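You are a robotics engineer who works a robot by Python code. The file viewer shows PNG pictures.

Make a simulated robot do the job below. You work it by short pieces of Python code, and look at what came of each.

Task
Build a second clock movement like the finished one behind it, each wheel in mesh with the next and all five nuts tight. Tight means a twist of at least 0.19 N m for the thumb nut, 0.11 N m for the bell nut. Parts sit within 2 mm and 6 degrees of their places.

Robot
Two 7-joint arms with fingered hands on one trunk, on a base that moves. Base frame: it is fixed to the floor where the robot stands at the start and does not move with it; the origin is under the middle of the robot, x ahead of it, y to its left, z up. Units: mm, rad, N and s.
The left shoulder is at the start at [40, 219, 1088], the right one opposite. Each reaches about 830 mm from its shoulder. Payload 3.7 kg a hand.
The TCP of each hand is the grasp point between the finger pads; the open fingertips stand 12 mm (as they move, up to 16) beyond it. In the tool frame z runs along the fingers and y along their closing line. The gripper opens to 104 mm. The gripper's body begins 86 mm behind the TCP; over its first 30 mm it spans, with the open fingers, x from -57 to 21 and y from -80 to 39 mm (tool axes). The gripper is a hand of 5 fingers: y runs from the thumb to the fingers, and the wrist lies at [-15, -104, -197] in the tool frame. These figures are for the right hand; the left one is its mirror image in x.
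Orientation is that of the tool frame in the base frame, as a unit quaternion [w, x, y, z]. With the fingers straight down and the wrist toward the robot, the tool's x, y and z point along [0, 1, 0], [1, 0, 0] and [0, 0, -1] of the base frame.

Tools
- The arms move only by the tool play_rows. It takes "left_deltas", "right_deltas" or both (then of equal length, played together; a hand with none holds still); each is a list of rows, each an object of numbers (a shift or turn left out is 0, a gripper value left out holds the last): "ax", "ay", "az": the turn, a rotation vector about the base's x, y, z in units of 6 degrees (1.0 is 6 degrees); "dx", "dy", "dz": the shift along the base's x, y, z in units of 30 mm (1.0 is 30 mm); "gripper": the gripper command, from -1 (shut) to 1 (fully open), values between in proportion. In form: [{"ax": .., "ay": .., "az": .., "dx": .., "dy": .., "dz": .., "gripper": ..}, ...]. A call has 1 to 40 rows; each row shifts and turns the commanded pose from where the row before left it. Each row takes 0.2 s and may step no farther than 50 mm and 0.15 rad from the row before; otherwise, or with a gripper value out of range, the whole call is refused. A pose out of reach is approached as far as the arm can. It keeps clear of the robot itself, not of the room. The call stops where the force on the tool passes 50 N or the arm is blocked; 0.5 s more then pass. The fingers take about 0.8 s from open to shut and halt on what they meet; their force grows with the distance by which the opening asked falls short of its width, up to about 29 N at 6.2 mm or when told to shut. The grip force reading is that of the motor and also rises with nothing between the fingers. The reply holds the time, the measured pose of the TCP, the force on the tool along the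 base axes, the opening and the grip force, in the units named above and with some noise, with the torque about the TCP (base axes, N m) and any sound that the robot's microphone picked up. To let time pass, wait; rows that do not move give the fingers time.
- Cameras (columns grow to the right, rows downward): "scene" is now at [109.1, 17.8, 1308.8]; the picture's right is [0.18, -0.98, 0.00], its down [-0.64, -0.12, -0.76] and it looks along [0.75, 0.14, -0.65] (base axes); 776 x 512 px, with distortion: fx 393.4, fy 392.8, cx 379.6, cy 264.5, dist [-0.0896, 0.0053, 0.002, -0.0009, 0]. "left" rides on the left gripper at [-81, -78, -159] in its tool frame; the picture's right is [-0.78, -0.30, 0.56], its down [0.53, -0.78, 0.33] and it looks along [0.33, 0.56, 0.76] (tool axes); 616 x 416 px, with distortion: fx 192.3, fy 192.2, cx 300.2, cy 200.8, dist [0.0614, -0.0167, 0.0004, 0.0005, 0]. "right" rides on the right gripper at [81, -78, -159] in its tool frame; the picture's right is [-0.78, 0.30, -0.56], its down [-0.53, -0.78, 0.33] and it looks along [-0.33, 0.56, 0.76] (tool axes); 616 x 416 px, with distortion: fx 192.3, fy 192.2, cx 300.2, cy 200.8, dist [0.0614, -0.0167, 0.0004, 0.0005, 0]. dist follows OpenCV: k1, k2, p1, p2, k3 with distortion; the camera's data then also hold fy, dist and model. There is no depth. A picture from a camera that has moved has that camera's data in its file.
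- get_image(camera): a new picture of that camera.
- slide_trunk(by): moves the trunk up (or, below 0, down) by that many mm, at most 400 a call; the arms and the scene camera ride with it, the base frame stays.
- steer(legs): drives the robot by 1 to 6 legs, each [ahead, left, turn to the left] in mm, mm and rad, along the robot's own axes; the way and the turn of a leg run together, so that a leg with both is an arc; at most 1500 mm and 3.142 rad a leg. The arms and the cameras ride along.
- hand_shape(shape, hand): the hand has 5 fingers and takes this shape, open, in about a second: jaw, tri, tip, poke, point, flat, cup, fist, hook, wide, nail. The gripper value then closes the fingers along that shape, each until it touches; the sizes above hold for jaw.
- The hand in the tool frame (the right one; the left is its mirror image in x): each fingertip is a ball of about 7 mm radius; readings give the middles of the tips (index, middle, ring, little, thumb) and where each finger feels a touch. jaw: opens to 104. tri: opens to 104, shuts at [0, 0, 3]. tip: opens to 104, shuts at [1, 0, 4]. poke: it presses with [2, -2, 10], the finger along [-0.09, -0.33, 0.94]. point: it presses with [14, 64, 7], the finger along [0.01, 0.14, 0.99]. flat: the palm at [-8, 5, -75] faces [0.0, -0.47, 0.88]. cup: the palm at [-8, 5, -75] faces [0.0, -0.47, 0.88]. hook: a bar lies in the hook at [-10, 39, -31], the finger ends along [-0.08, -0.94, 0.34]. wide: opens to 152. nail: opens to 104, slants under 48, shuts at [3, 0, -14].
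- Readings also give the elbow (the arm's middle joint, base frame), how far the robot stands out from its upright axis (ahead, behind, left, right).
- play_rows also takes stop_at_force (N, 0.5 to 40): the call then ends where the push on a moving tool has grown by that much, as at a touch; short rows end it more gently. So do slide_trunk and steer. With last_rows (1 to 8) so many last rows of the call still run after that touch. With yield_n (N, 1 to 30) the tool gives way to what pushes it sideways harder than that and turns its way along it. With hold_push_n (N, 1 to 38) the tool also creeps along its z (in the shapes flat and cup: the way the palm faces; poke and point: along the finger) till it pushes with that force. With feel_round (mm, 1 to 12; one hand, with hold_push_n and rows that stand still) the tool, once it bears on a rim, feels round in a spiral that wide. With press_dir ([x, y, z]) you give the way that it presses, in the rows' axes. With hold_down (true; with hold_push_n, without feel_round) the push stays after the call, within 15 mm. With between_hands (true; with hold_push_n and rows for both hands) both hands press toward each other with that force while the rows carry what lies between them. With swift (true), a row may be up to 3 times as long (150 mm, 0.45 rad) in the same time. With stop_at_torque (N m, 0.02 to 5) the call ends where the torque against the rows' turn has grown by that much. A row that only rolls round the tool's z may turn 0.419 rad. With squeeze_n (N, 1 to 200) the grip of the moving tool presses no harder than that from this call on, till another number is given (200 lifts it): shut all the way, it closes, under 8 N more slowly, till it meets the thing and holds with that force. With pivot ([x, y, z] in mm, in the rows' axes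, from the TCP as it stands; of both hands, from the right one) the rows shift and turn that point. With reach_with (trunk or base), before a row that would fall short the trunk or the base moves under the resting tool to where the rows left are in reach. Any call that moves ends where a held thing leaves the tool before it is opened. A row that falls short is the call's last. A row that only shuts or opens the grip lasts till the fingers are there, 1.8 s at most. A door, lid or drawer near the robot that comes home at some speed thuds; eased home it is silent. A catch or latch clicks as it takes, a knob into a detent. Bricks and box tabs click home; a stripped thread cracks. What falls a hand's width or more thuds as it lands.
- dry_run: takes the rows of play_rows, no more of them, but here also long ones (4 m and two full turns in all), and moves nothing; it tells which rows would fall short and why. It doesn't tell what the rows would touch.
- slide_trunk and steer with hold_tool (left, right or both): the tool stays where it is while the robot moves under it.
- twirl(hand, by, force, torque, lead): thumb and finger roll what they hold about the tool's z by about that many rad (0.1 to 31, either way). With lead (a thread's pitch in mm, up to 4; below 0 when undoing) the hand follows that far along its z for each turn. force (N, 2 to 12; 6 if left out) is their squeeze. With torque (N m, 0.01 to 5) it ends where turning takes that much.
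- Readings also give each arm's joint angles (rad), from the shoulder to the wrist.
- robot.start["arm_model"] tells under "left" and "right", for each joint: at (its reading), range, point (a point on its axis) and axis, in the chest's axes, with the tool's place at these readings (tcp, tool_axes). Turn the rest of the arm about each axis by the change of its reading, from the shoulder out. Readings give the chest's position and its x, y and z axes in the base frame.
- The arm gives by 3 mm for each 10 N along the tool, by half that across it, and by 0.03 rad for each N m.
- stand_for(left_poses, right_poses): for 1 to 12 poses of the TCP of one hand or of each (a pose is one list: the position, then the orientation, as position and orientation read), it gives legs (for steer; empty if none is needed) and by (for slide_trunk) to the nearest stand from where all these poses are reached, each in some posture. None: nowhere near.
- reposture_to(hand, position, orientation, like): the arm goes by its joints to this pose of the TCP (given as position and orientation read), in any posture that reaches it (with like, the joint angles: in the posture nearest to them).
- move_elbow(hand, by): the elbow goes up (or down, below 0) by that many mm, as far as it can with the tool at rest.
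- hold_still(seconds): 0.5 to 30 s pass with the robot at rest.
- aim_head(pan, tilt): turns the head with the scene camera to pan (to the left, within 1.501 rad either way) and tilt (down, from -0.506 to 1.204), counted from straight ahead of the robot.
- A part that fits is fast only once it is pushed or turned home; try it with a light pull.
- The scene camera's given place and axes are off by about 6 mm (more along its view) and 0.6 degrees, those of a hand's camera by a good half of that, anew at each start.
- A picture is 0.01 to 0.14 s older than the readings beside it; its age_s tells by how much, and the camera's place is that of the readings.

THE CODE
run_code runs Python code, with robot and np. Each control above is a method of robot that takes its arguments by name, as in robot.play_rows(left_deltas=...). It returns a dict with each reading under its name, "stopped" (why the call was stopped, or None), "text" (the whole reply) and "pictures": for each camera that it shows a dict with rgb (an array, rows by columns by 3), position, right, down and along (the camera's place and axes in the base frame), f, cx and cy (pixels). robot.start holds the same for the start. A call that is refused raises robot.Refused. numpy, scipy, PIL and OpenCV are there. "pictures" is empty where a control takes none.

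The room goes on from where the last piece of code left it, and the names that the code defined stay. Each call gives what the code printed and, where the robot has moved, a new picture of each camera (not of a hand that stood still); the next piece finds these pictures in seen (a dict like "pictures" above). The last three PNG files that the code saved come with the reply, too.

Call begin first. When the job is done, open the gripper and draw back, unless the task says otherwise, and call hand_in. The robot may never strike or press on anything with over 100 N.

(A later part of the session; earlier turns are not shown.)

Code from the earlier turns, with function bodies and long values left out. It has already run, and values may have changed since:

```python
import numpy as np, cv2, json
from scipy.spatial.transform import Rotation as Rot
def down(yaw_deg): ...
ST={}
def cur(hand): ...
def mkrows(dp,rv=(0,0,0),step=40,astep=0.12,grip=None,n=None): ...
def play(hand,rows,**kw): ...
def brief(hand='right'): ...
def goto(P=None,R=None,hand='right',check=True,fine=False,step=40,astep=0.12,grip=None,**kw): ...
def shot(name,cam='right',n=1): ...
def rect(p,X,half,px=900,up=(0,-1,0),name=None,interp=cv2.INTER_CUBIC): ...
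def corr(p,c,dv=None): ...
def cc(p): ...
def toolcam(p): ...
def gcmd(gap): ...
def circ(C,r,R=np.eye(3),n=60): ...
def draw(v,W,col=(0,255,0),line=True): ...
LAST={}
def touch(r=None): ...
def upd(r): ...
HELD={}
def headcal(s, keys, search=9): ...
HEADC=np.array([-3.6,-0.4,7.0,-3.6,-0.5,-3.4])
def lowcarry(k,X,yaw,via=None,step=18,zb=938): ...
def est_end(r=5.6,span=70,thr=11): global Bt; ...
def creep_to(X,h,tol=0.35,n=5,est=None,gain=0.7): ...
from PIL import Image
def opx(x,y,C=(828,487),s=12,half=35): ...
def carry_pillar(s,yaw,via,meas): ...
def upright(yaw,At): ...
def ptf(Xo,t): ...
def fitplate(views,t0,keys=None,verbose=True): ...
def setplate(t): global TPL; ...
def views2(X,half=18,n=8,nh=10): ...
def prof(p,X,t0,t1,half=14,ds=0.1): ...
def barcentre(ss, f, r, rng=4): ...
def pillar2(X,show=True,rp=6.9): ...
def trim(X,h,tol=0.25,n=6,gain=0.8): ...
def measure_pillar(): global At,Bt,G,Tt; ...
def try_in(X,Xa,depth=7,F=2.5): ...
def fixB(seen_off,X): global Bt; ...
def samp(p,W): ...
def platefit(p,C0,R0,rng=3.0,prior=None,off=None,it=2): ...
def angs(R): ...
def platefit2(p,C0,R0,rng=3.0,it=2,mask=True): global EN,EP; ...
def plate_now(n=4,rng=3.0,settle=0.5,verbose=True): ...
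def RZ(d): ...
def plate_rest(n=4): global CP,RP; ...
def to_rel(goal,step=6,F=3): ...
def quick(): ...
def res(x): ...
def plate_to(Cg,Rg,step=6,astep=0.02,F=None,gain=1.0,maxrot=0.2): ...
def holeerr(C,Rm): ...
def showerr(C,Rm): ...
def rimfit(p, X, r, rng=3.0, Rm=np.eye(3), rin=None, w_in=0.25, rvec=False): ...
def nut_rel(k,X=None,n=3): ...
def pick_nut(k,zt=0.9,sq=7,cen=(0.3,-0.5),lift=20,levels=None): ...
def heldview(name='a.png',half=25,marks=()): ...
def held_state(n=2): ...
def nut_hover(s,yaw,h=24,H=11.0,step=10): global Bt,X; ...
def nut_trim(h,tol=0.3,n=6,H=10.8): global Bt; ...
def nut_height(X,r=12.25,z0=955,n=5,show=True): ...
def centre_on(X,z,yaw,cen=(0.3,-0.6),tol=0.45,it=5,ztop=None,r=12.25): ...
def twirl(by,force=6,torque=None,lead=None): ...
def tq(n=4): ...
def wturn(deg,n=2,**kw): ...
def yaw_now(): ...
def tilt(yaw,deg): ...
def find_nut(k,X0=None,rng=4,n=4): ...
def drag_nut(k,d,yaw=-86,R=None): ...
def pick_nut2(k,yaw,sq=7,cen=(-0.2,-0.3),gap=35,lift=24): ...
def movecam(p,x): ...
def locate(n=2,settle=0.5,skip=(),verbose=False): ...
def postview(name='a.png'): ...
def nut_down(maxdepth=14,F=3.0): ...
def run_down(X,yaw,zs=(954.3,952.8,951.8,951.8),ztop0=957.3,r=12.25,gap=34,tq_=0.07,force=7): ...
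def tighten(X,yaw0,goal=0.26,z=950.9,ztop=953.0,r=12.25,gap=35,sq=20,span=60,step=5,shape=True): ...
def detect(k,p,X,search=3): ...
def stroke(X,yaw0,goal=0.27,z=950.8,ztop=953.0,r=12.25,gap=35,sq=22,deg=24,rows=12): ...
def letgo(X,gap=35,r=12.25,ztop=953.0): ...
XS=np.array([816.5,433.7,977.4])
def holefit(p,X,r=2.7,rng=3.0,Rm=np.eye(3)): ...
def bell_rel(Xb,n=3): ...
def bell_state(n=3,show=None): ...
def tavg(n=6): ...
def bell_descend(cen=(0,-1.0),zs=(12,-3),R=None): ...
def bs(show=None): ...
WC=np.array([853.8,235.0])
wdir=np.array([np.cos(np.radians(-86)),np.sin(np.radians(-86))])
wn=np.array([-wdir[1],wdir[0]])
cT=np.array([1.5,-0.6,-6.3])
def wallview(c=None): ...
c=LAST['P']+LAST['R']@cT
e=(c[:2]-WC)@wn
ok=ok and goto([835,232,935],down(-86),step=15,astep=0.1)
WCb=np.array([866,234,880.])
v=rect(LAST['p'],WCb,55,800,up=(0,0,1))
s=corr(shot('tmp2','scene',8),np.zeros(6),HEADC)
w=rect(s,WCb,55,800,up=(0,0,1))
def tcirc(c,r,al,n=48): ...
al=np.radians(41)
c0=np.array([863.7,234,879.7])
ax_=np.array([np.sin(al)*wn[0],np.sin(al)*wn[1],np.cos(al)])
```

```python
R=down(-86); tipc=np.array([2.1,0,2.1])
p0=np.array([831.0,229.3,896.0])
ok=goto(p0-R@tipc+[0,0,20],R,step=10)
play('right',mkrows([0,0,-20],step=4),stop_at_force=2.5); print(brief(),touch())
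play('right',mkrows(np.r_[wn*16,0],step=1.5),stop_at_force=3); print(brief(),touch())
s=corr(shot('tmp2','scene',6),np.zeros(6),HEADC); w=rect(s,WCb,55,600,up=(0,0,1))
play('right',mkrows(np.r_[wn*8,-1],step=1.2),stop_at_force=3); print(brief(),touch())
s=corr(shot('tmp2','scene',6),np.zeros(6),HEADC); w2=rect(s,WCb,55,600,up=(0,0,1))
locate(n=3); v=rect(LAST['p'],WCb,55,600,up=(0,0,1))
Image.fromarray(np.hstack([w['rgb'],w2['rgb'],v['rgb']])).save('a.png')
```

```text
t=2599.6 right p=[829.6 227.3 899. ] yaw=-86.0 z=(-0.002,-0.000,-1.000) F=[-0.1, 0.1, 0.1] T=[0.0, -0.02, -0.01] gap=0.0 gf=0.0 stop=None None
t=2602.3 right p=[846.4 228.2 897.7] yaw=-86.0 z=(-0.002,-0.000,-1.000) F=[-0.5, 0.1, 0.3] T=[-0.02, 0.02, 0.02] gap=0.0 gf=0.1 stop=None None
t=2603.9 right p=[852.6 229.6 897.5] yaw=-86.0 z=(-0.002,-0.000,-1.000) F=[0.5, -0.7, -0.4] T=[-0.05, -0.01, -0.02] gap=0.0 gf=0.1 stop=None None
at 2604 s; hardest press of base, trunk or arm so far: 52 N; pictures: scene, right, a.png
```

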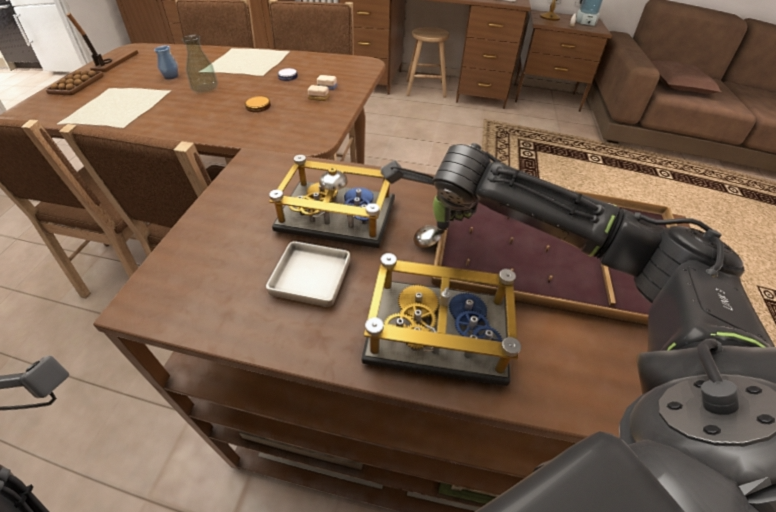

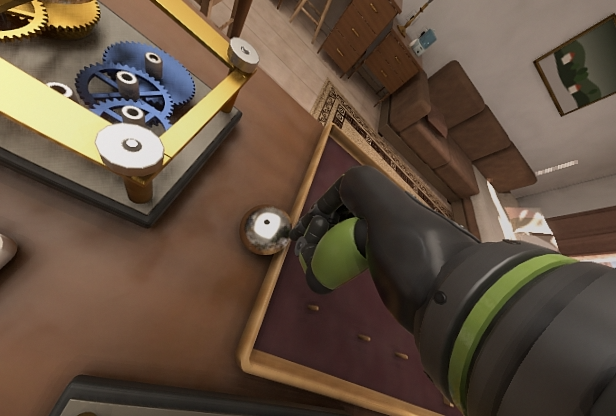

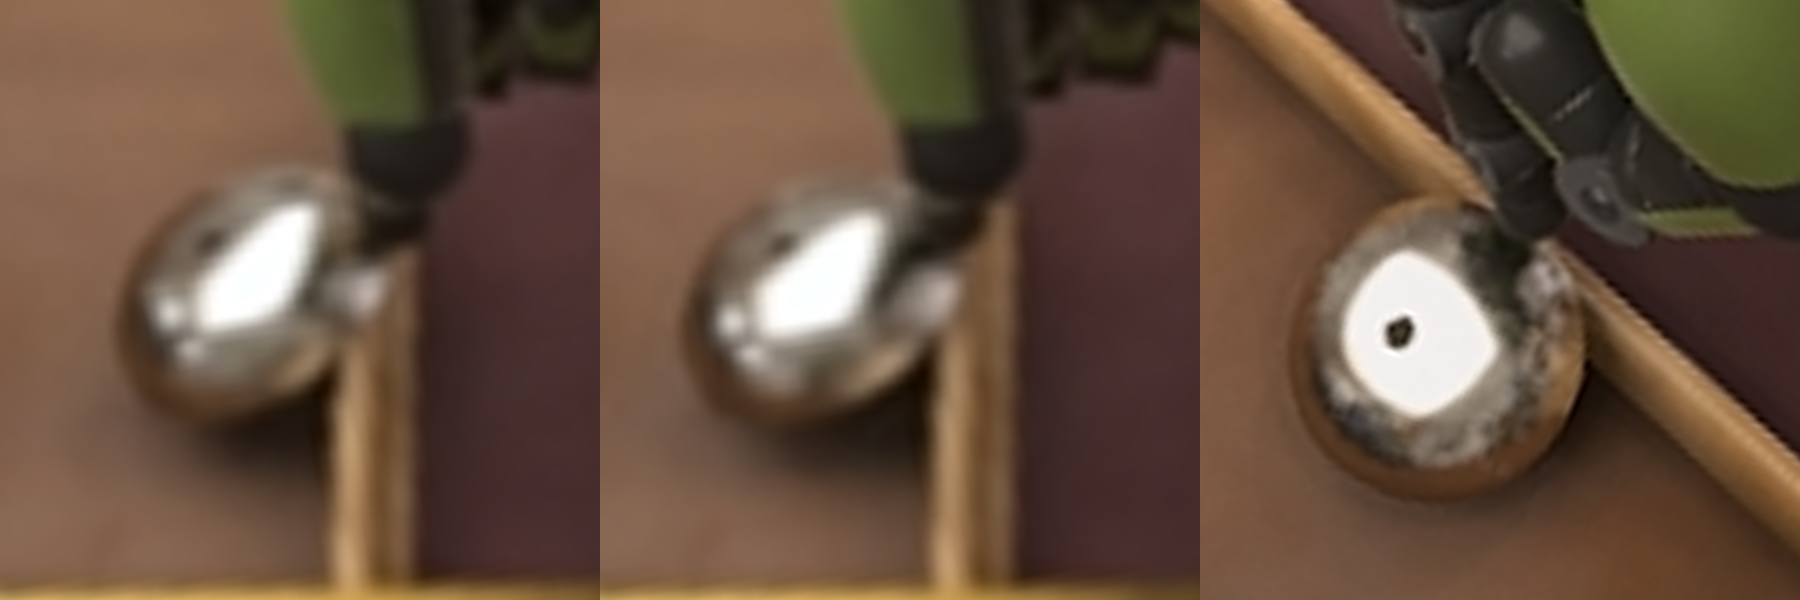

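```python
play('right',mkrows([-3,0,3],n=2)+mkrows([0,0,40],step=8))
upd(robot.hand_shape(shape='tri',hand='right'))
play('right',mkrows([0,0,0],grip=gcmd(64),n=4))
locate(n=8,verbose=True); print(list(LAST['ob']),brief())
al=np.radians(27); ax_=np.array([np.sin(al)*wn[0],np.sin(al)*wn[1],np.cos(al)]); ex_=np.array([np.cos(al)*wn[0],np.cos(al)*wn[1],-np.sin(al)])
Rbell=np.c_[ex_,np.r_[wdir,0],-ax_]; print(np.linalg.det(Rbell))
H0=np.array([887,231,862+26.5*np.sin(al)+20*np.cos(al)])
Hd,q_=holefit(LAST['p'],H0,rng=8); print(Hd,q_)
c0=Hd-20*ax_; print('rim centre',c0)
v=rect(LAST['p'],c0,50,800,up=(0,0,1)); v['rgb']=(255*(v['rgb']/255.)**0.7).astype(np.uint8)
s=corr(shot('tmp2','scene',8),np.zeros(6),HEADC); w=rect(s,c0,50,800,up=(0,0,1))
for q in (v,w):
    draw(q,tcirc(c0,26.5,al),(0,255,255)); draw(q,tcirc(c0+20*ax_,2.7,al),(0,255,255))
Image.fromarray(np.hstack([v['rgb'],w['rgb']])).save('a.png')
def Rtilt(tau,pitch=0,yaw=-86):
    return down(yaw)@Rot.from_euler('y',-tau,degrees=True).as_matrix()@Rot.from_euler('x',pitch,degrees=True).as_matrix()
Rg=Rtilt(23,-1.3); print(np.round(Rg,3).tolist())
P,R=cur('right'); Pg=c0-Rg@np.array([0,-1,3.8])
rows=mkrows(Pg-45*Rg[:,2]-P,Rot.from_matrix(Rg@R.T).as_rotvec(),step=20,astep=0.1)+mkrows(45*Rg[:,2],step=15)
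print(robot.dry_run(right_deltas=rows)['text'][:600])
print('camera',Pg+Rg@np.array([81,-78,-159]),'wrist',Pg+Rg@np.array([-15,-104,-197]),'thumb',Pg+Rg@np.array([0,-31,3]),'idx',Pg+Rg@np.array([9,30,4.2]),'mid',Pg+Rg@np.array([-9,30,4.2]))
```

```text
loc [850.4 229.7 940.7] read [850.3 229.6 940.5] cam [849.4 229.5 940.7] n 2 rms 0.06
['f_B2', 'f_B3'] t=2609.5 right p=[850.3 229.6 940.5] yaw=-86.0 z=(-0.002,-0.000,-1.000) F=[-0.6, -0.2, 0.0] T=[-0.01, -0.01, -0.01] gap=64.0 gf=0.1 stop=None
0.9999999999999999
[887.4 233.8 891.9] 1.5085731744766235
rim centre [878.3 233.2 874. ]
[[0.918, 0.079, -0.388], [0.064, -0.997, -0.05], [-0.391, 0.021, -0.92]]
every row is in reach
right fingertips at the last pose, as now bent (base frame): [[890.0, 194.0, 871.0], [873.0, 193.0, 878.0], [878.0, 241.0, 939.0], [869.0, 241.0, 949.0], [876.0, 271.0, 874.0]]
camera [1009.9  323.2  990.6] wrist [ 934.4  344.9 1062.5] thumb [876.3 263.1 874.1] idx [888.9 202.8 870.8] mid [872.4 201.7 877.8]
at 2610 s; hardest press of base, trunk or arm so far: 52 N; pictures: scene, right, a.png
```

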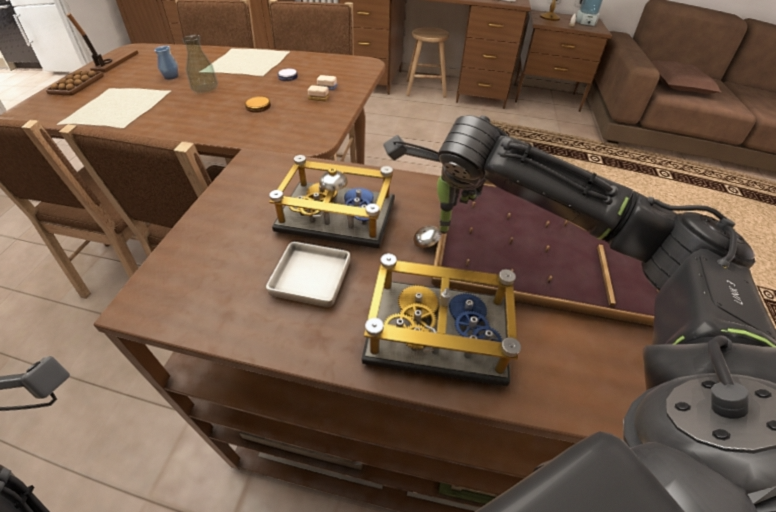

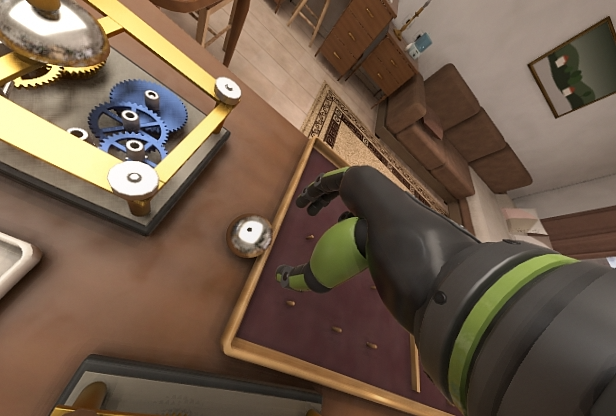

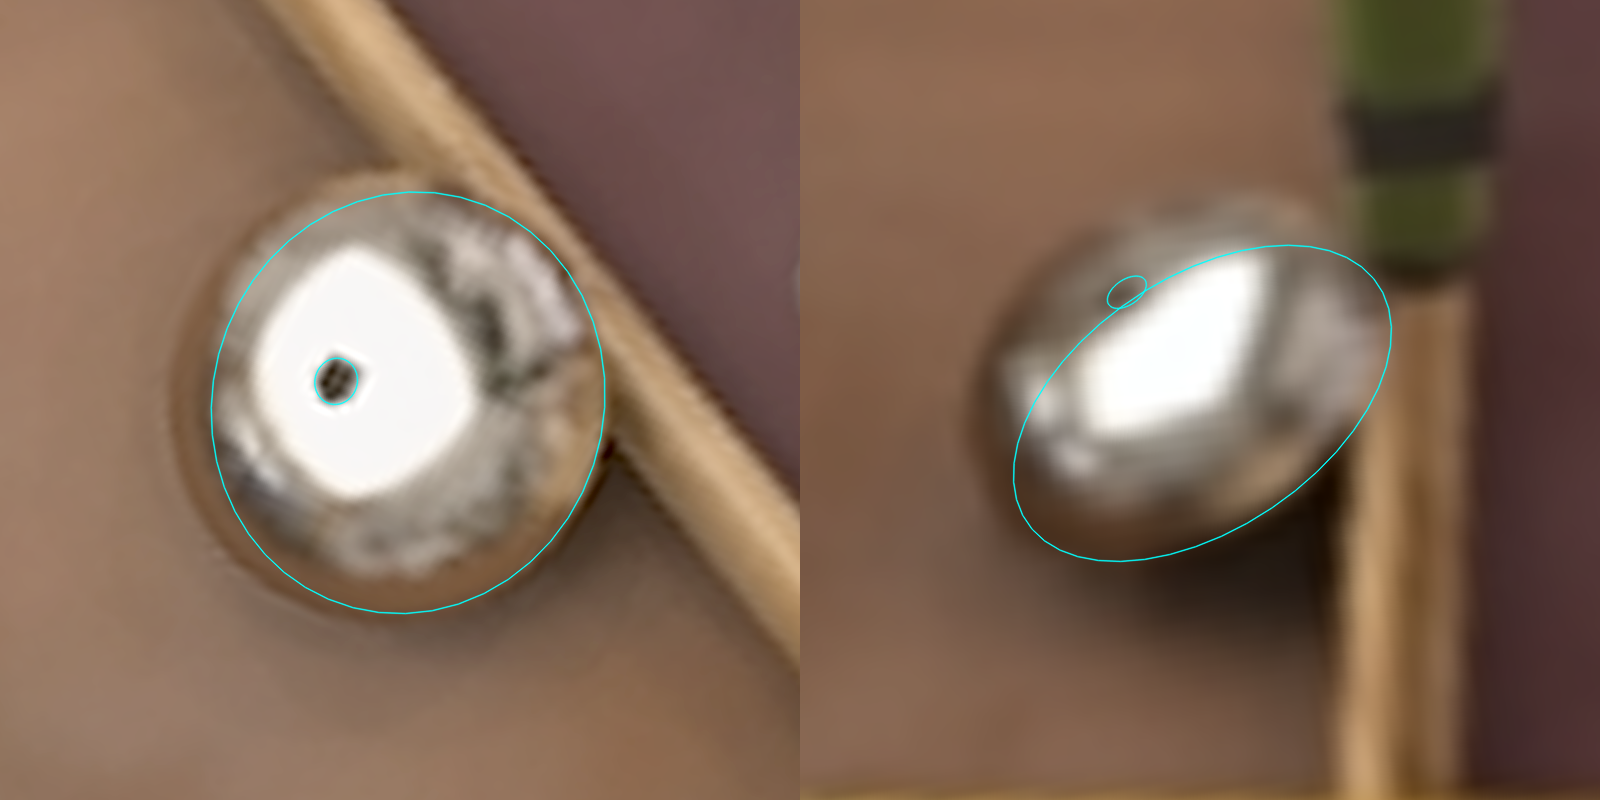

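```python
Rg=Rtilt(23,-1.8); Pg=c0+[0.4,0,0]-Rg@np.array([0,-1,3.8]); TH=Rg.T@(Hd-Pg); print('hole target in tool',TH)
ok=goto(Pg-55*Rg[:,2],Rg,step=12,astep=0.06); print(ok,brief(),ST['right_elbow'])
XB=Hd.copy()
for back in (25,8):
    for i in range(3):
        T,q_=bell_rel(XB)
        e=T-(TH+[0,0,back])
        if q_<0.8: raise SystemExit('lost')
        if np.abs(e[:2]).max()<0.8 and abs(e[2])<1.5: break
        play('right',mkrows(LAST['R']@e*(1 if abs(e[2])>2 else 0.85),step=4),stop_at_force=3)
        if ST['stopped']: print(brief(),touch()); raise SystemExit('touch')
v=rect(LAST['p'],c0,65,800,up=(0,0,1)); v['rgb']=(255*(v['rgb']/255.)**0.7).astype(np.uint8)
s=corr(shot('tmp2','scene',8),np.zeros(6),HEADC); w=rect(s,np.array([930,270,930.]),130,800,up=(0,0,1))
draw(v,tcirc(c0,26.5,al),(0,255,255))
Image.fromarray(np.hstack([v['rgb'],w['rgb']])).save('a.png'); print(brief())
```

```text
hole target in tool [  1.   -0.4 -16. ]
True t=2611.4 right p=[901.  235.4 928.3] yaw=-85.3 z=(-0.386,-0.060,-0.920) F=[0.2, -0.9, 0.6] T=[0.01, -0.04, 0.03] gap=64.0 gf=0.0 stop=None [651.3, 407.0, 1091.7]
   hole in tool [3.96, -1.06, 38.06] at [889.2, 234.4, 891.9] q 2.01 loc 2 z 928.5 928.0
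   hole in tool [1.51, -0.64, 7.73] at [890.2, 234.6, 891.9] q 1.67 loc 2 z 899.6 899.5
   hole in tool [1.34, -0.62, 7.99] at [890.0, 234.6, 891.9] q 1.58 loc 2 z 899.8 899.6
   hole in tool [1.62, -0.23, -7.12] at [889.6, 235.0, 891.9] q 1.1 loc 2 z 885.9 885.0
t=2616.6 right p=[886.9 234.7 885. ] yaw=-85.4 z=(-0.382,-0.061,-0.922) F=[-0.2, -0.8, -1.1] T=[-0.03, 0.03, 0.0] gap=64.0 gf=0.1 stop=None
at 2617 s; hardest press of base, trunk or arm so far: 52 N; pictures: scene, right, a.png
```

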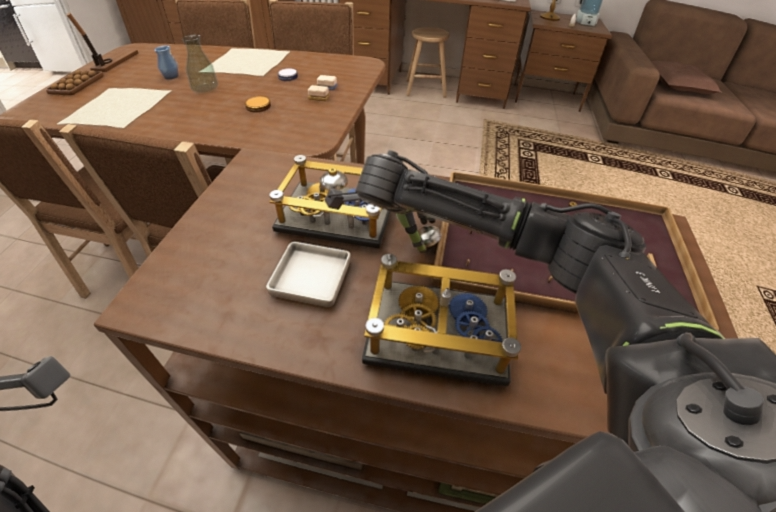

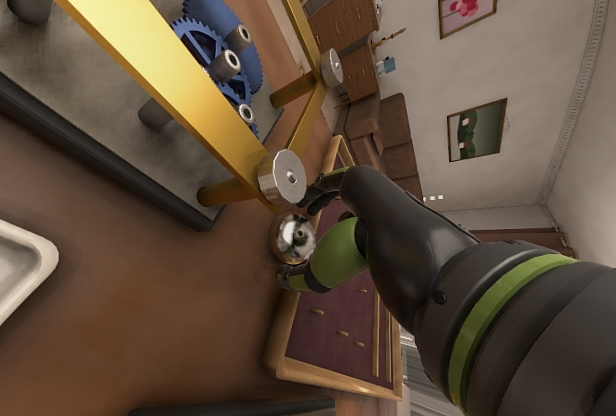

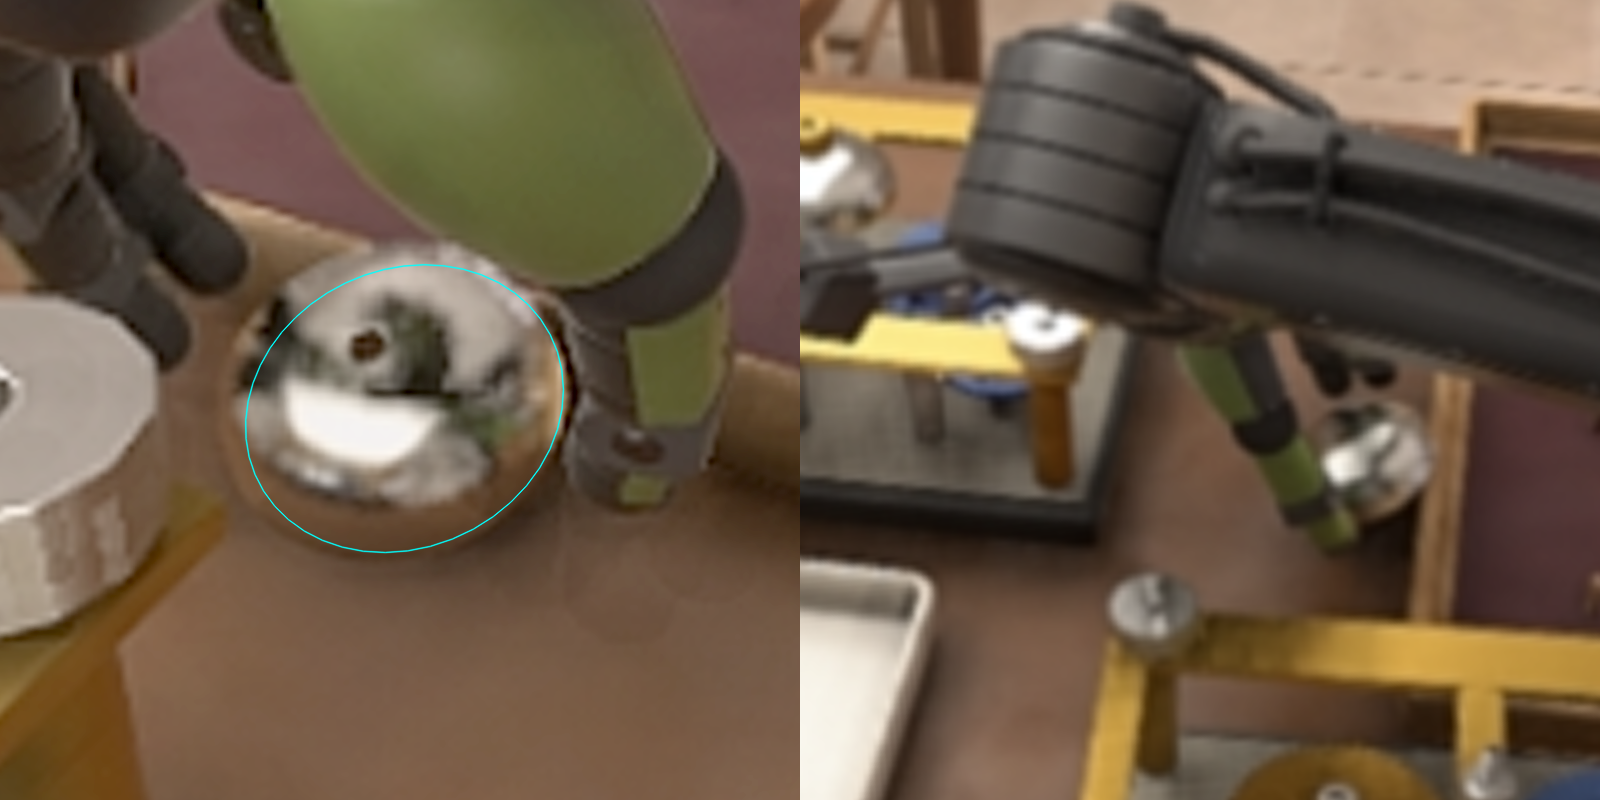

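```python
XB=np.array([887.0,233.1,890.0])
T,q_=bell_rel(XB)
e=T-np.array([0.3,-0.8,-12.5]); 
play('right',mkrows(LAST['R']@e,step=2),stop_at_force=2.5); print(brief(),touch())
T,q_=bell_rel(XB)
if not touch():
    e=T-np.array([0.3,-0.8,T[2]-7]); e[:2]*=0.8
    play('right',mkrows(LAST['R']@e,step=0.8),stop_at_force=2.0); print(brief(),touch())
tavg(2)
T,q_=bell_rel(XB)
v=rect(LAST['p'],c0,65,800,up=(0,0,1)); v['rgb']=(255*(v['rgb']/255.)**0.7).astype(np.uint8)
s=corr(shot('tmp2','scene',8),np.zeros(6),HEADC); w=rect(s,c0,55,800,up=(0,0,1))
Image.fromarray(np.hstack([v['rgb'],w['rgb']])).save('a.png')
```

```text
hole in tool [0.37, 1.11, -4.37] at [887.6, 233.5, 890.0] q 1.08 loc 2 z 886.1 885.1
t=2618.6 right p=[883.9 231.1 876. ] yaw=-85.4 z=(-0.382,-0.061,-0.922) F=[-0.3, -0.1, -0.1] T=[0.01, 0.0, 0.0] gap=64.0 gf=0.0 stop=None None
   hole in tool [-0.09, -2.11, -14.82] at [889.0, 233.3, 890.0] q 0.79 loc 1 z 876.4 876.1
t=2621.2 right p=[881.6 233.2 874.7] yaw=-85.4 z=(-0.382,-0.061,-0.922) F=[0.4, 0.4, 0.3] T=[-0.03, -0.06, 0.02] gap=62.3 gf=0.0 stop=stopped in row 8 (right hand): the force on the tool changed by as much as was asked; the commanded pose now lies on the row's line, as far along as the tool got None
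  z 874.8 gap 62.8 gf 0.1 F [-0.0, 0.2, 0.2] 
     idx c[9.4, 39.2, 3.9] -
     thb c[-0.3, -38.2, 2.9] -
   hole in tool [-3.22, 3.52, -11.19] at [883.2, 229.9, 890.0] q 0.73 loc 0 z 878.3 874.7
at 2623 s; hardest press of base, trunk or arm so far: 52 N; pictures: scene, right, a.png
```

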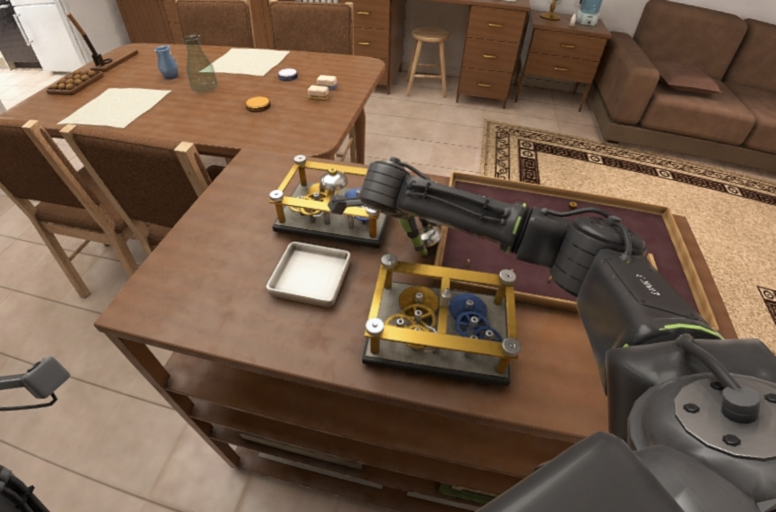

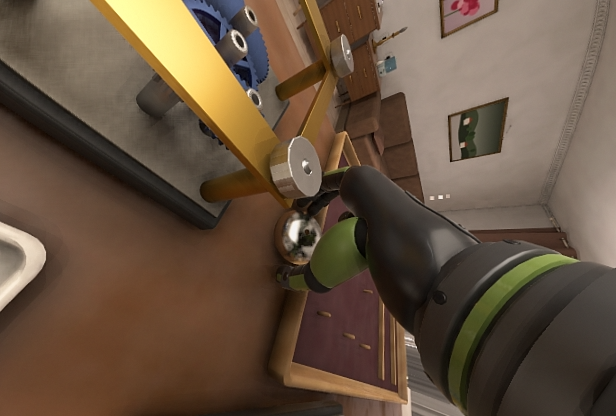

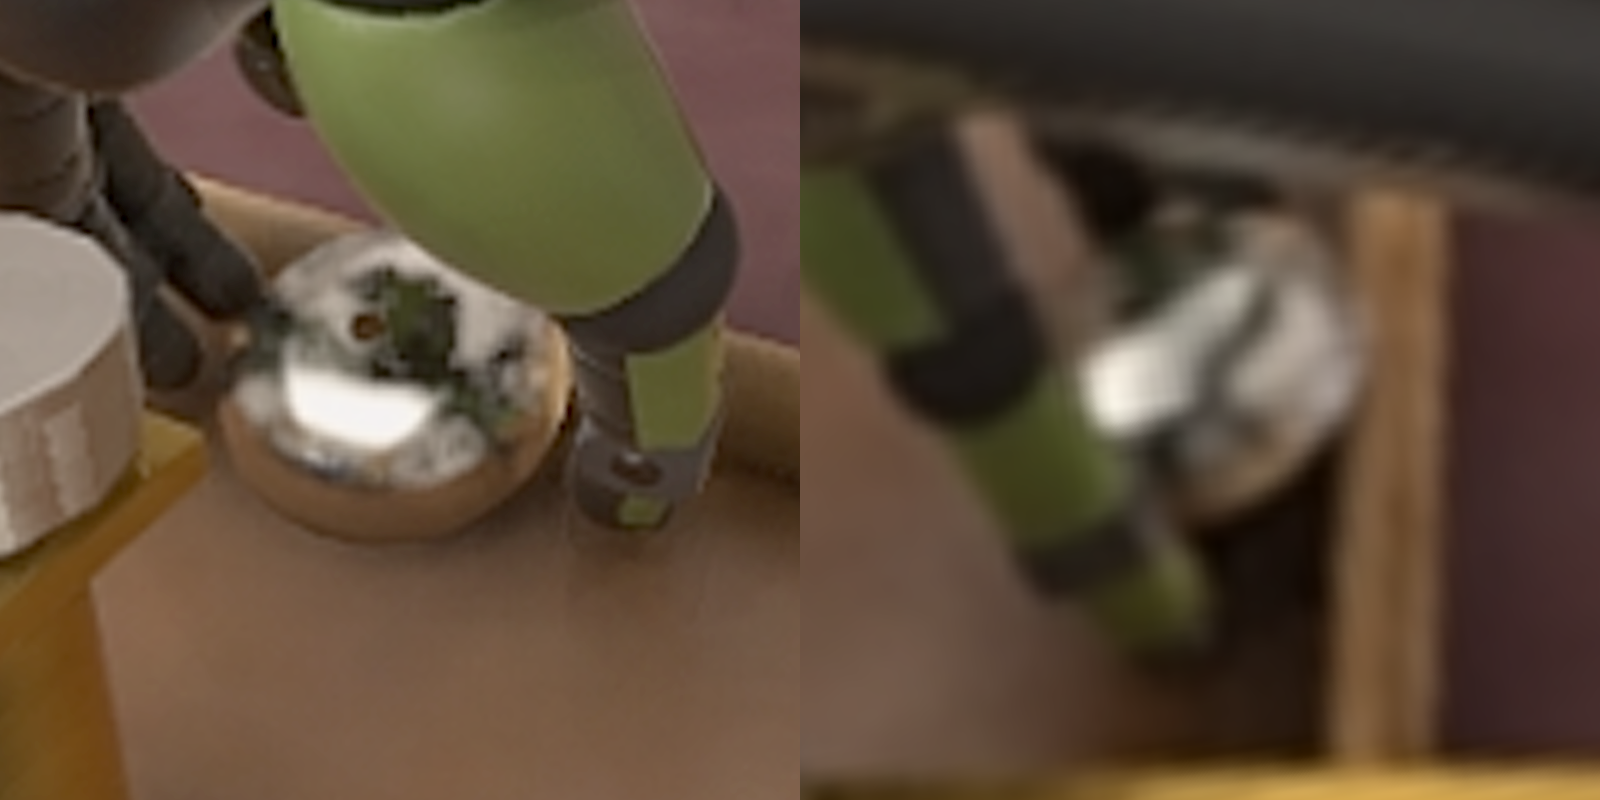

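```python
def hole_tool(T0,n=4,rng=3.0):
    p=toolcam(cc(shot('tmp','right',n))); return holefit(p,np.array(T0,float),rng=rng)
T,q_=hole_tool([-0.7,0,-16.1]); print(T,q_)
P,R=cur('right')
dx=T[0]-1.3; dy=T[1]+0.5   # hole should be at x=+1.3 (4 deg tilt difference), y=-0.5
d=R@np.array([dx,dy,0]); d[2]=max(d[2],0.3)
play('right',mkrows(d,n=2),stop_at_force=3)
play('right',mkrows(R[:,2]*2.5,n=4),stop_at_force=1.8); print(brief(),touch())
P2,R=cur('right'); zt=(R.T@(np.array([887.2,233.2,889.8])-P2)); print('hole by reading',zt)
T,q_=hole_tool([1.3,-0.5,zt[2]]); print(T,q_)
```

```text
[ -0.1   0.6 -16.1] 0.800022542476654
t=2625.3 right p=[879.5 228.6 873.9] yaw=-85.4 z=(-0.382,-0.061,-0.922) F=[-1.0, 0.4, 1.3] T=[-0.03, -0.03, -0.02] gap=63.9 gf=0.0 stop=stopped in row 4 (right hand): the force on the tool changed by as much as was asked; the commanded pose now lies on the row's line, as far along as the tool got [[12.5, 42.0, 11.9], None, None, None, None]
hole by reading [  1.2  -3.4 -17.9]
[  2.5  -2.1 -17.9] 0.6564027667045593
at 2625 s; hardest press of base, trunk or arm so far: 52 N; pictures: scene
```

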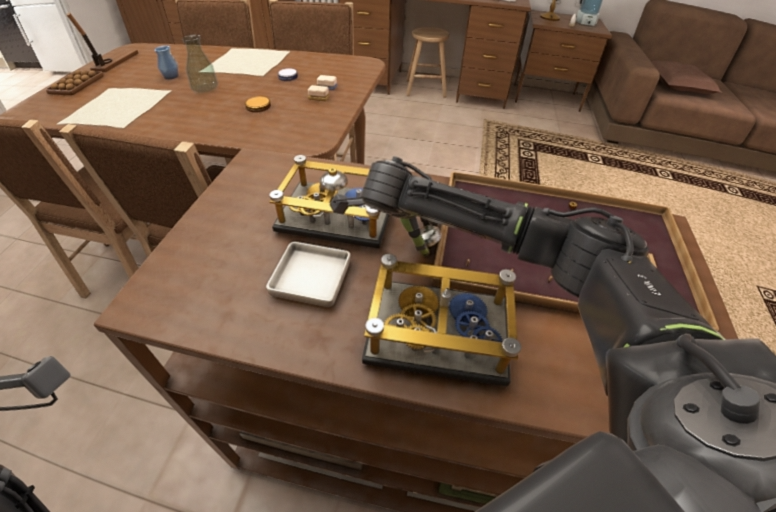

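```python
play('right',mkrows([0.3,0.6,0.7],n=2)); print(brief())
play('right',mkrows([0,0,0],grip=gcmd(53),n=3)); print(brief(),touch())
play('right',mkrows([0,0,0],grip=-1,n=1)+mkrows([0,0,0],n=2),squeeze_n=5); print(brief()); tavg(3)
HELD['top']=np.array([1.5,-1.5,-17.2]); bell_state(3,'a.png')
```

```text
t=2625.9 right p=[881.5 229.9 874.3] yaw=-85.4 z=(-0.382,-0.061,-0.922) F=[-0.3, 0.6, -0.4] T=[0.0, 0.02, -0.01] gap=62.4 gf=0.1 stop=None
t=2627.3 right p=[881.7 229.8 874.6] yaw=-85.4 z=(-0.382,-0.061,-0.922) F=[-0.4, -0.3, 1.0] T=[0.0, -0.01, 0.03] gap=53.3 gf=0.2 stop=None [[10.7, 32.1, 10.1], None, None, None, None]
t=2628.7 right p=[881.5 229.8 874.5] yaw=-85.4 z=(-0.382,-0.061,-0.922) F=[0.5, 0.0, -0.7] T=[0.0, 0.01, -0.03] gap=49.8 gf=4.9 stop=None
  z 874.5 gap 49.8 gf 5.1 F [-0.3, -0.1, -0.0] 
     idx c[9.2, 32.4, 3.8] d[-1.3, -4.8, 2.5] |5.5| ang 26 n3
     mid c[-8.2, 30.5, 4.0] d[1.0, -4.7, 0.0] |4.8| ang 0 n3
     thb c[0.2, -34.0, 3.6] d[-0.1, 7.0, -0.9] |7.1| ang -7 n3
  t 2630.3 hole [2.0, 0.4, -17.2] 0.96 gap 49.8 gf 5.1 [[7.3, 28.6, 6.6], [-7.3, 25.7, 3.7], [0.2, -26.9, 1.9]] [[9.2, 32.4, 3.8], [-8.2, 30.5, 4.0], [0.2, -34.0, 3.6]] None
at 2630 s; hardest press of base, trunk or arm so far: 52 N; pictures: scene, right, a.png
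```

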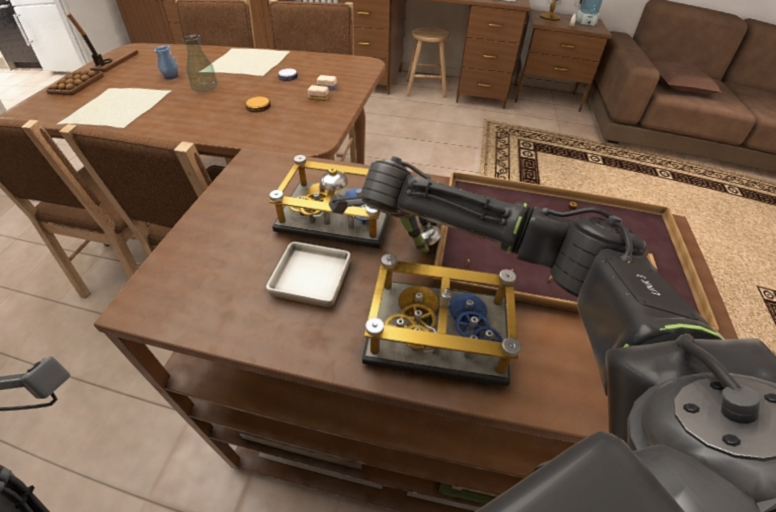

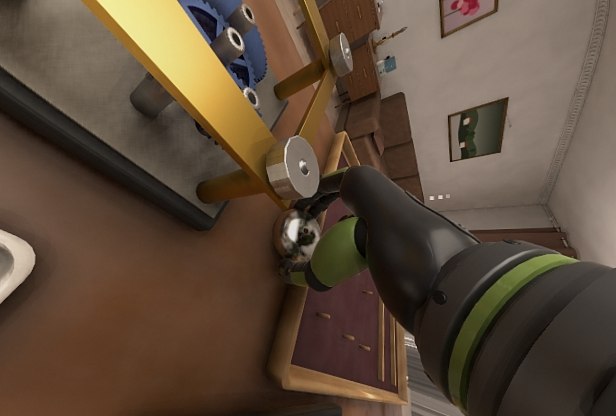

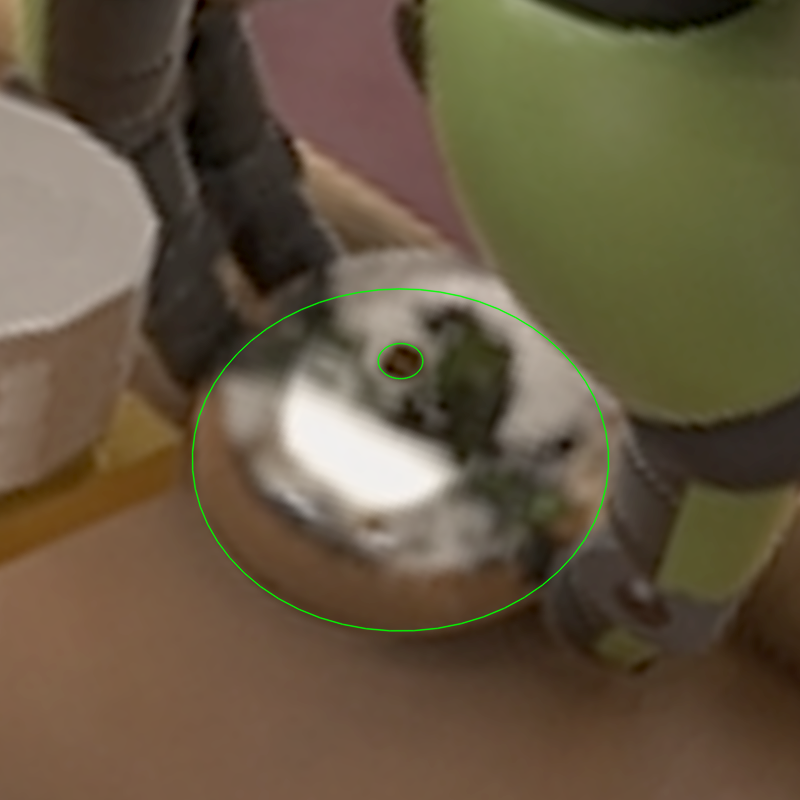

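```python
HELD['top']=np.array([2.0,0.4,-17.2])
play('right',mkrows([2,0,6],n=4)); print(brief()); tavg(4); bell_state(3,'a.png')
```

```text
t=2631.3 right p=[882.8 230.8 880. ] yaw=-85.4 z=(-0.382,-0.061,-0.922) F=[0.3, 0.1, -0.2] T=[-0.01, 0.0, -0.01] gap=49.5 gf=5.0 stop=None
  z 880.3 gap 48.4 gf 4.9 F [0.0, 0.0, -0.5] 
     idx c[9.5, 31.6, 3.8] d[-2.2, -5.2, 0.5] |5.7| ang 5 n4
     mid c[-8.2, 30.5, 4.0] d[1.2, -4.6, 1.2] |4.9| ang 14 n4
     thb c[-0.8, -33.3, 3.2] d[0.1, 6.0, -0.5] |6.1| ang -5 n4
  t 2633.3 hole [1.9, -0.1, -17.2] 0.95 gap 48.4 gf 4.9 [[6.8, 26.2, 4.3], [-6.8, 25.8, 5.4], [-1.4, -26.7, 2.4]] [[9.5, 31.6, 3.8], [-8.2, 30.5, 4.0], [-1.1, -33.1, 3.1]] None
at 2633 s; hardest press of base, trunk or arm so far: 52 N; pictures: scene, right, a.png
```

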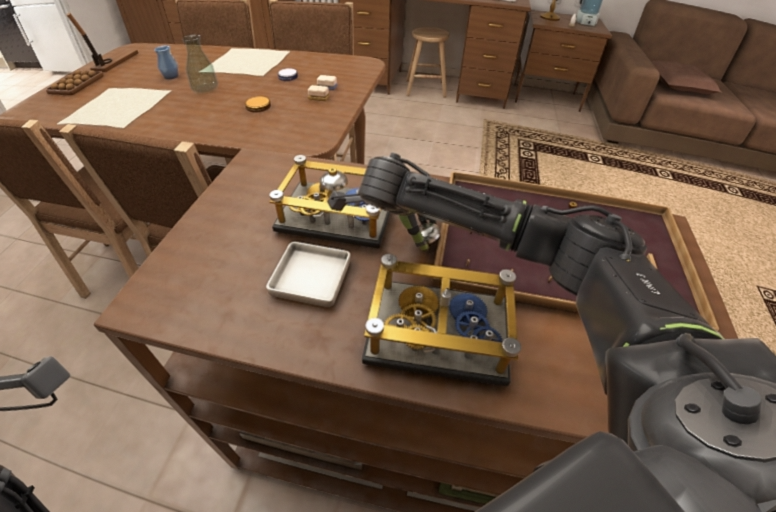

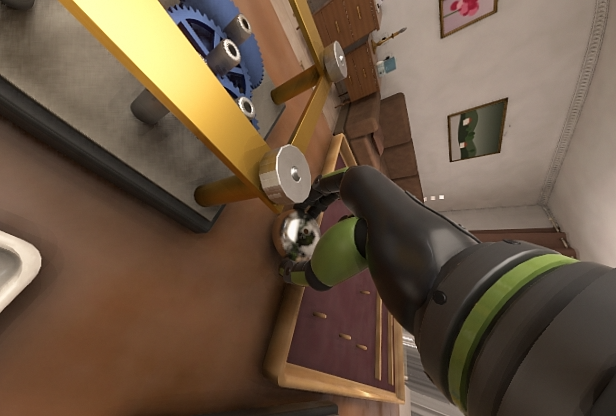

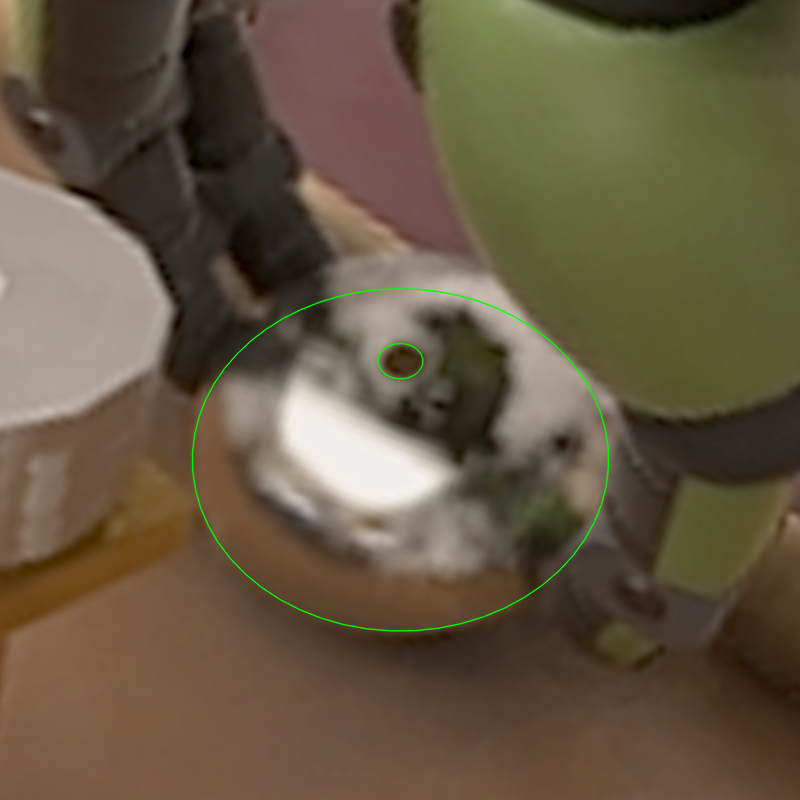

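```python
def bs3(n=2):
    tavg(n); tc=[t for t in (touch() or []) if t]
    return len(tc)==3 and ST['right_finger_gap']>46.5
P,R=cur('right')
ok=goto(P+[0,0,16],R,step=4)
ok=ok and goto([872,232,903],down(-84),step=4,astep=0.05) and bs3()
ok=ok and goto([850,250,903],down(-35),step=5,astep=0.07) and bs3()
ok=ok and goto([830,270,903],down(12),step=5,astep=0.07) and bs3(3)
bell_state(4,'a.png'); print(ok,brief(),ST['right_elbow'])
```

```text
z 902.6 gap 48.4 gf 5.5 F [-0.0, -0.2, -0.7] 
     idx c[9.5, 31.6, 3.8] d[-2.4, -5.6, 0.9] |6.1| ang 8 n2
     mid c[-8.2, 30.5, 4.0] d[0.8, -4.7, 1.7] |5.1| ang 20 n2
     thb c[-0.2, -33.7, 3.2] d[0.8, 5.0, 0.2] |5.1| ang 2 n2
  z 904.5 gap 48.4 gf 5.1 F [0.1, 0.3, -0.7] 
     idx c[9.5, 31.6, 3.8] d[-2.0, -6.1, 1.1] |6.5| ang 10 n2
     mid c[-8.2, 30.5, 4.0] d[1.5, -4.1, 1.6] |4.6| ang 19 n2
     thb c[-0.2, -33.7, 3.2] d[0.2, 5.6, 0.0] |5.6| ang 0 n2
  z 902.7 gap 48.4 gf 5.2 F [-0.1, 0.3, -0.4] 
     idx c[9.5, 31.6, 3.8] d[-2.6, -5.6, 1.4] |6.4| ang 13 n3
     mid c[-8.2, 30.5, 4.0] d[1.1, -4.4, 1.1] |4.7| ang 13 n3
     thb c[-0.2, -33.7, 3.2] d[0.0, 5.5, 0.1] |5.5| ang 1 n3
  t 2645.6 hole [1.7, -0.1, -17.2] 0.63 gap 48.4 gf 5.2 [[7.0, 25.6, 5.4], [-7.3, 25.8, 5.2], [-0.3, -28.4, 3.5]] [[9.5, 31.6, 3.8], [-8.2, 30.5, 4.0], [-0.2, -33.7, 3.2]] None
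True t=2645.6 right p=[829.8 271.  902.7] yaw=12.0 z=(-0.006,-0.001,-1.000) F=[0.5, 0.3, -0.8] T=[0.03, 0.01, 0.03] gap=48.4 gf=5.2 stop=None [494.9, 429.8, 1111.2]
at 2646 s; hardest press of base, trunk or arm so far: 52 N; pictures: scene, right, a.png
```

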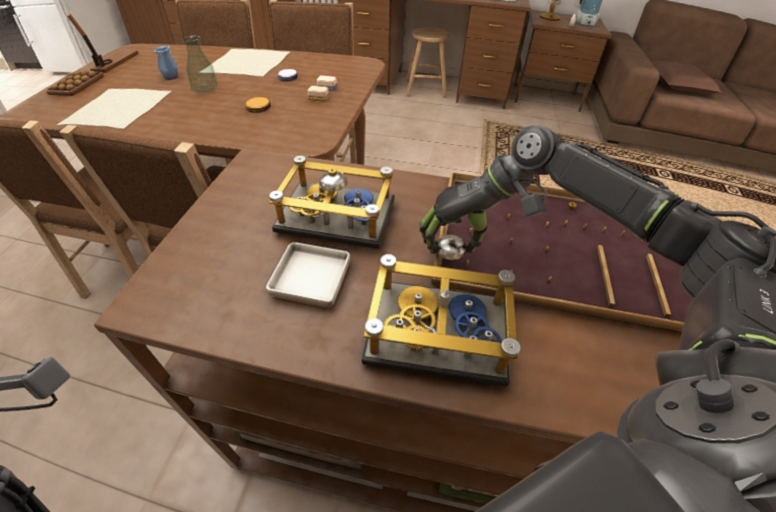

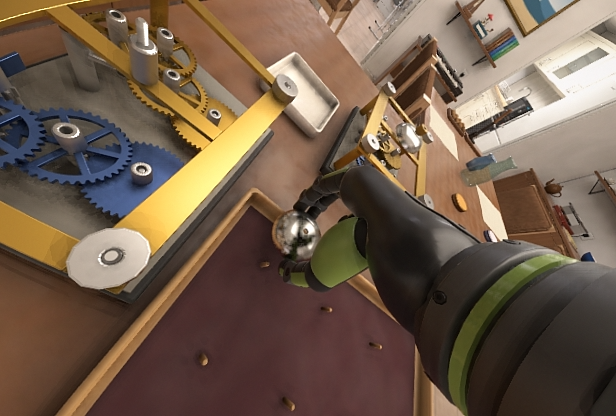

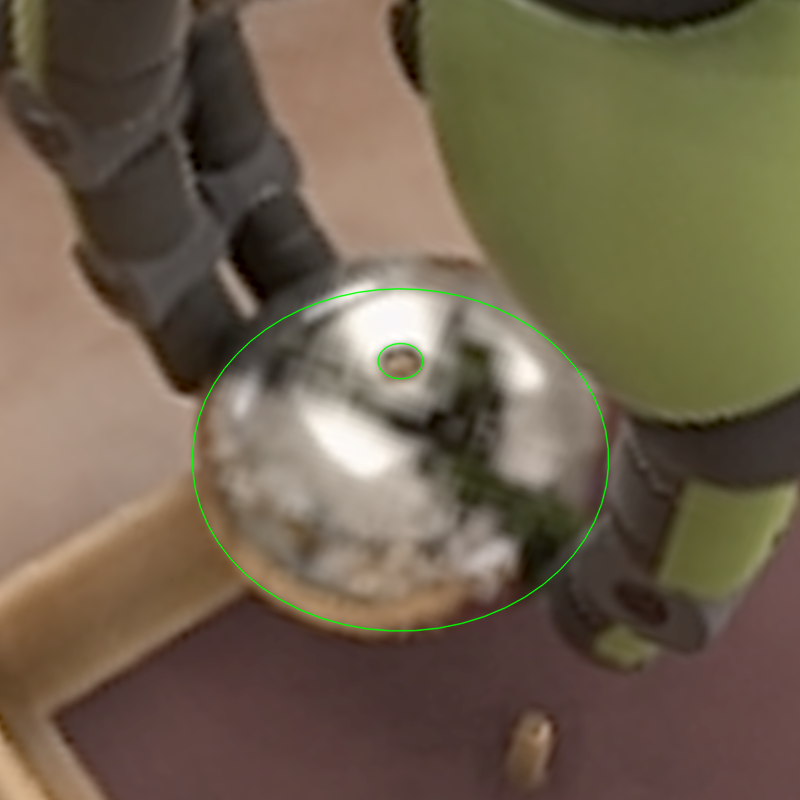

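```python
HT=np.array([1.7,-0.1,-17.2]); aB=np.array([0.07,0.03,-1.0]); aB/=np.linalg.norm(aB)
def Rlevel(yaw,a):
    R0=down(yaw); v=R0@a; rv=np.cross(v,[0,0,1]); return Rot.from_rotvec(rv/np.linalg.norm(rv)*np.arcsin(np.linalg.norm(rv))).as_matrix()@R0
Rp=Rlevel(14,aB); print(Rp@aB)
Ph=np.r_[XS[:2]-(Rp@HT)[:2],993]
P,R=cur('right')
rows=mkrows([0,20,90],Rot.from_matrix(Rp@R.T).as_rotvec(),step=30)+mkrows(Ph-P-[0,20,90],step=30)+mkrows([0,0,-43],step=22)
print(robot.dry_run(right_deltas=rows)['text'][:200])
ok=goto([826,295,993],Rp,step=9) and bs3(1)
ok=ok and goto(Ph,Rp,step=10) and bs3(1)
def bell_e(n=4,show=True):
    locate(n=n)
    Tt,q_=holefit(toolcam(LAST['p']),HT,rng=2.0)
    H=LAST['P']+LAST['R']@Tt
    print('   hole tool',np.round(Tt,2).tolist(),round(q_,2),'e',np.round(H-XS,2).tolist(),list(LAST['ob']),ST['right_position'])
    if show:
        v=rect(LAST['p'],XS,40,900,up=(0,0,1)); v['rgb']=(255*(v['rgb']/255.)**0.8).astype(np.uint8)
        draw(v,circ(XS,1.5),(255,0,0)); draw(v,circ(H,2.9),(0,255,0))
        Image.fromarray(v['rgb']).save('a.png')
    return Tt,q_,H-XS
if ok: bell_e()
print(ok,brief())
```

```text
[0. 0. 1.]
every row is in reach
right fingertips at the last pose, as now bent (base frame): [[844.0, 451.0, 948.0], [848.0, 433.0, 946.0], [817.0, 404.0, 1012.0], [819.0, 392.0, 1016.0], [784.0, 426.0, 946.0]]
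  z 993.1 gap 48.4 gf 3.8 F [-0.2, 0.1, -0.3] 
     idx c[9.5, 31.6, 3.8] d[-2.3, -6.2, 1.5] |6.8| ang 13 n1
     mid c[-8.2, 30.5, 4.0] d[1.3, -4.1, 0.6] |4.3| ang 8 n1
     thb c[-0.2, -33.7, 3.2] d[-1.1, 5.5, 0.5] |5.6| ang 5 n1
  z 993.1 gap 48.4 gf 4.7 F [-0.0, -0.3, -0.6] 
     idx c[9.5, 31.6, 3.8] d[-2.3, -5.0, 1.0] |5.6| ang 10 n1
     mid c[-8.2, 30.5, 4.0] d[0.8, -4.2, 1.5] |4.5| ang 19 n1
     thb c[-0.2, -33.7, 3.2] d[-1.6, 6.5, -0.2] |6.7| ang -2 n1
   hole tool [1.7, -0.1, -17.2] 0.8 e [-0.24, 2.49, 33.33] ['a_B2', 'a_G3', 'a_B3', 'a_G4', 'a_FLY', 'r_C'] [817.2, 434.2, 993.1]
True t=2653.5 right p=[817.2 434.2 993.1] yaw=13.9 z=(0.010,0.078,-0.997) F=[-0.4, 0.7, -0.5] T=[0.0, 0.0, 0.01] gap=48.4 gf=4.8 stop=None
at 2654 s; hardest press of base, trunk or arm so far: 52 N; pictures: scene, right, a.png
```

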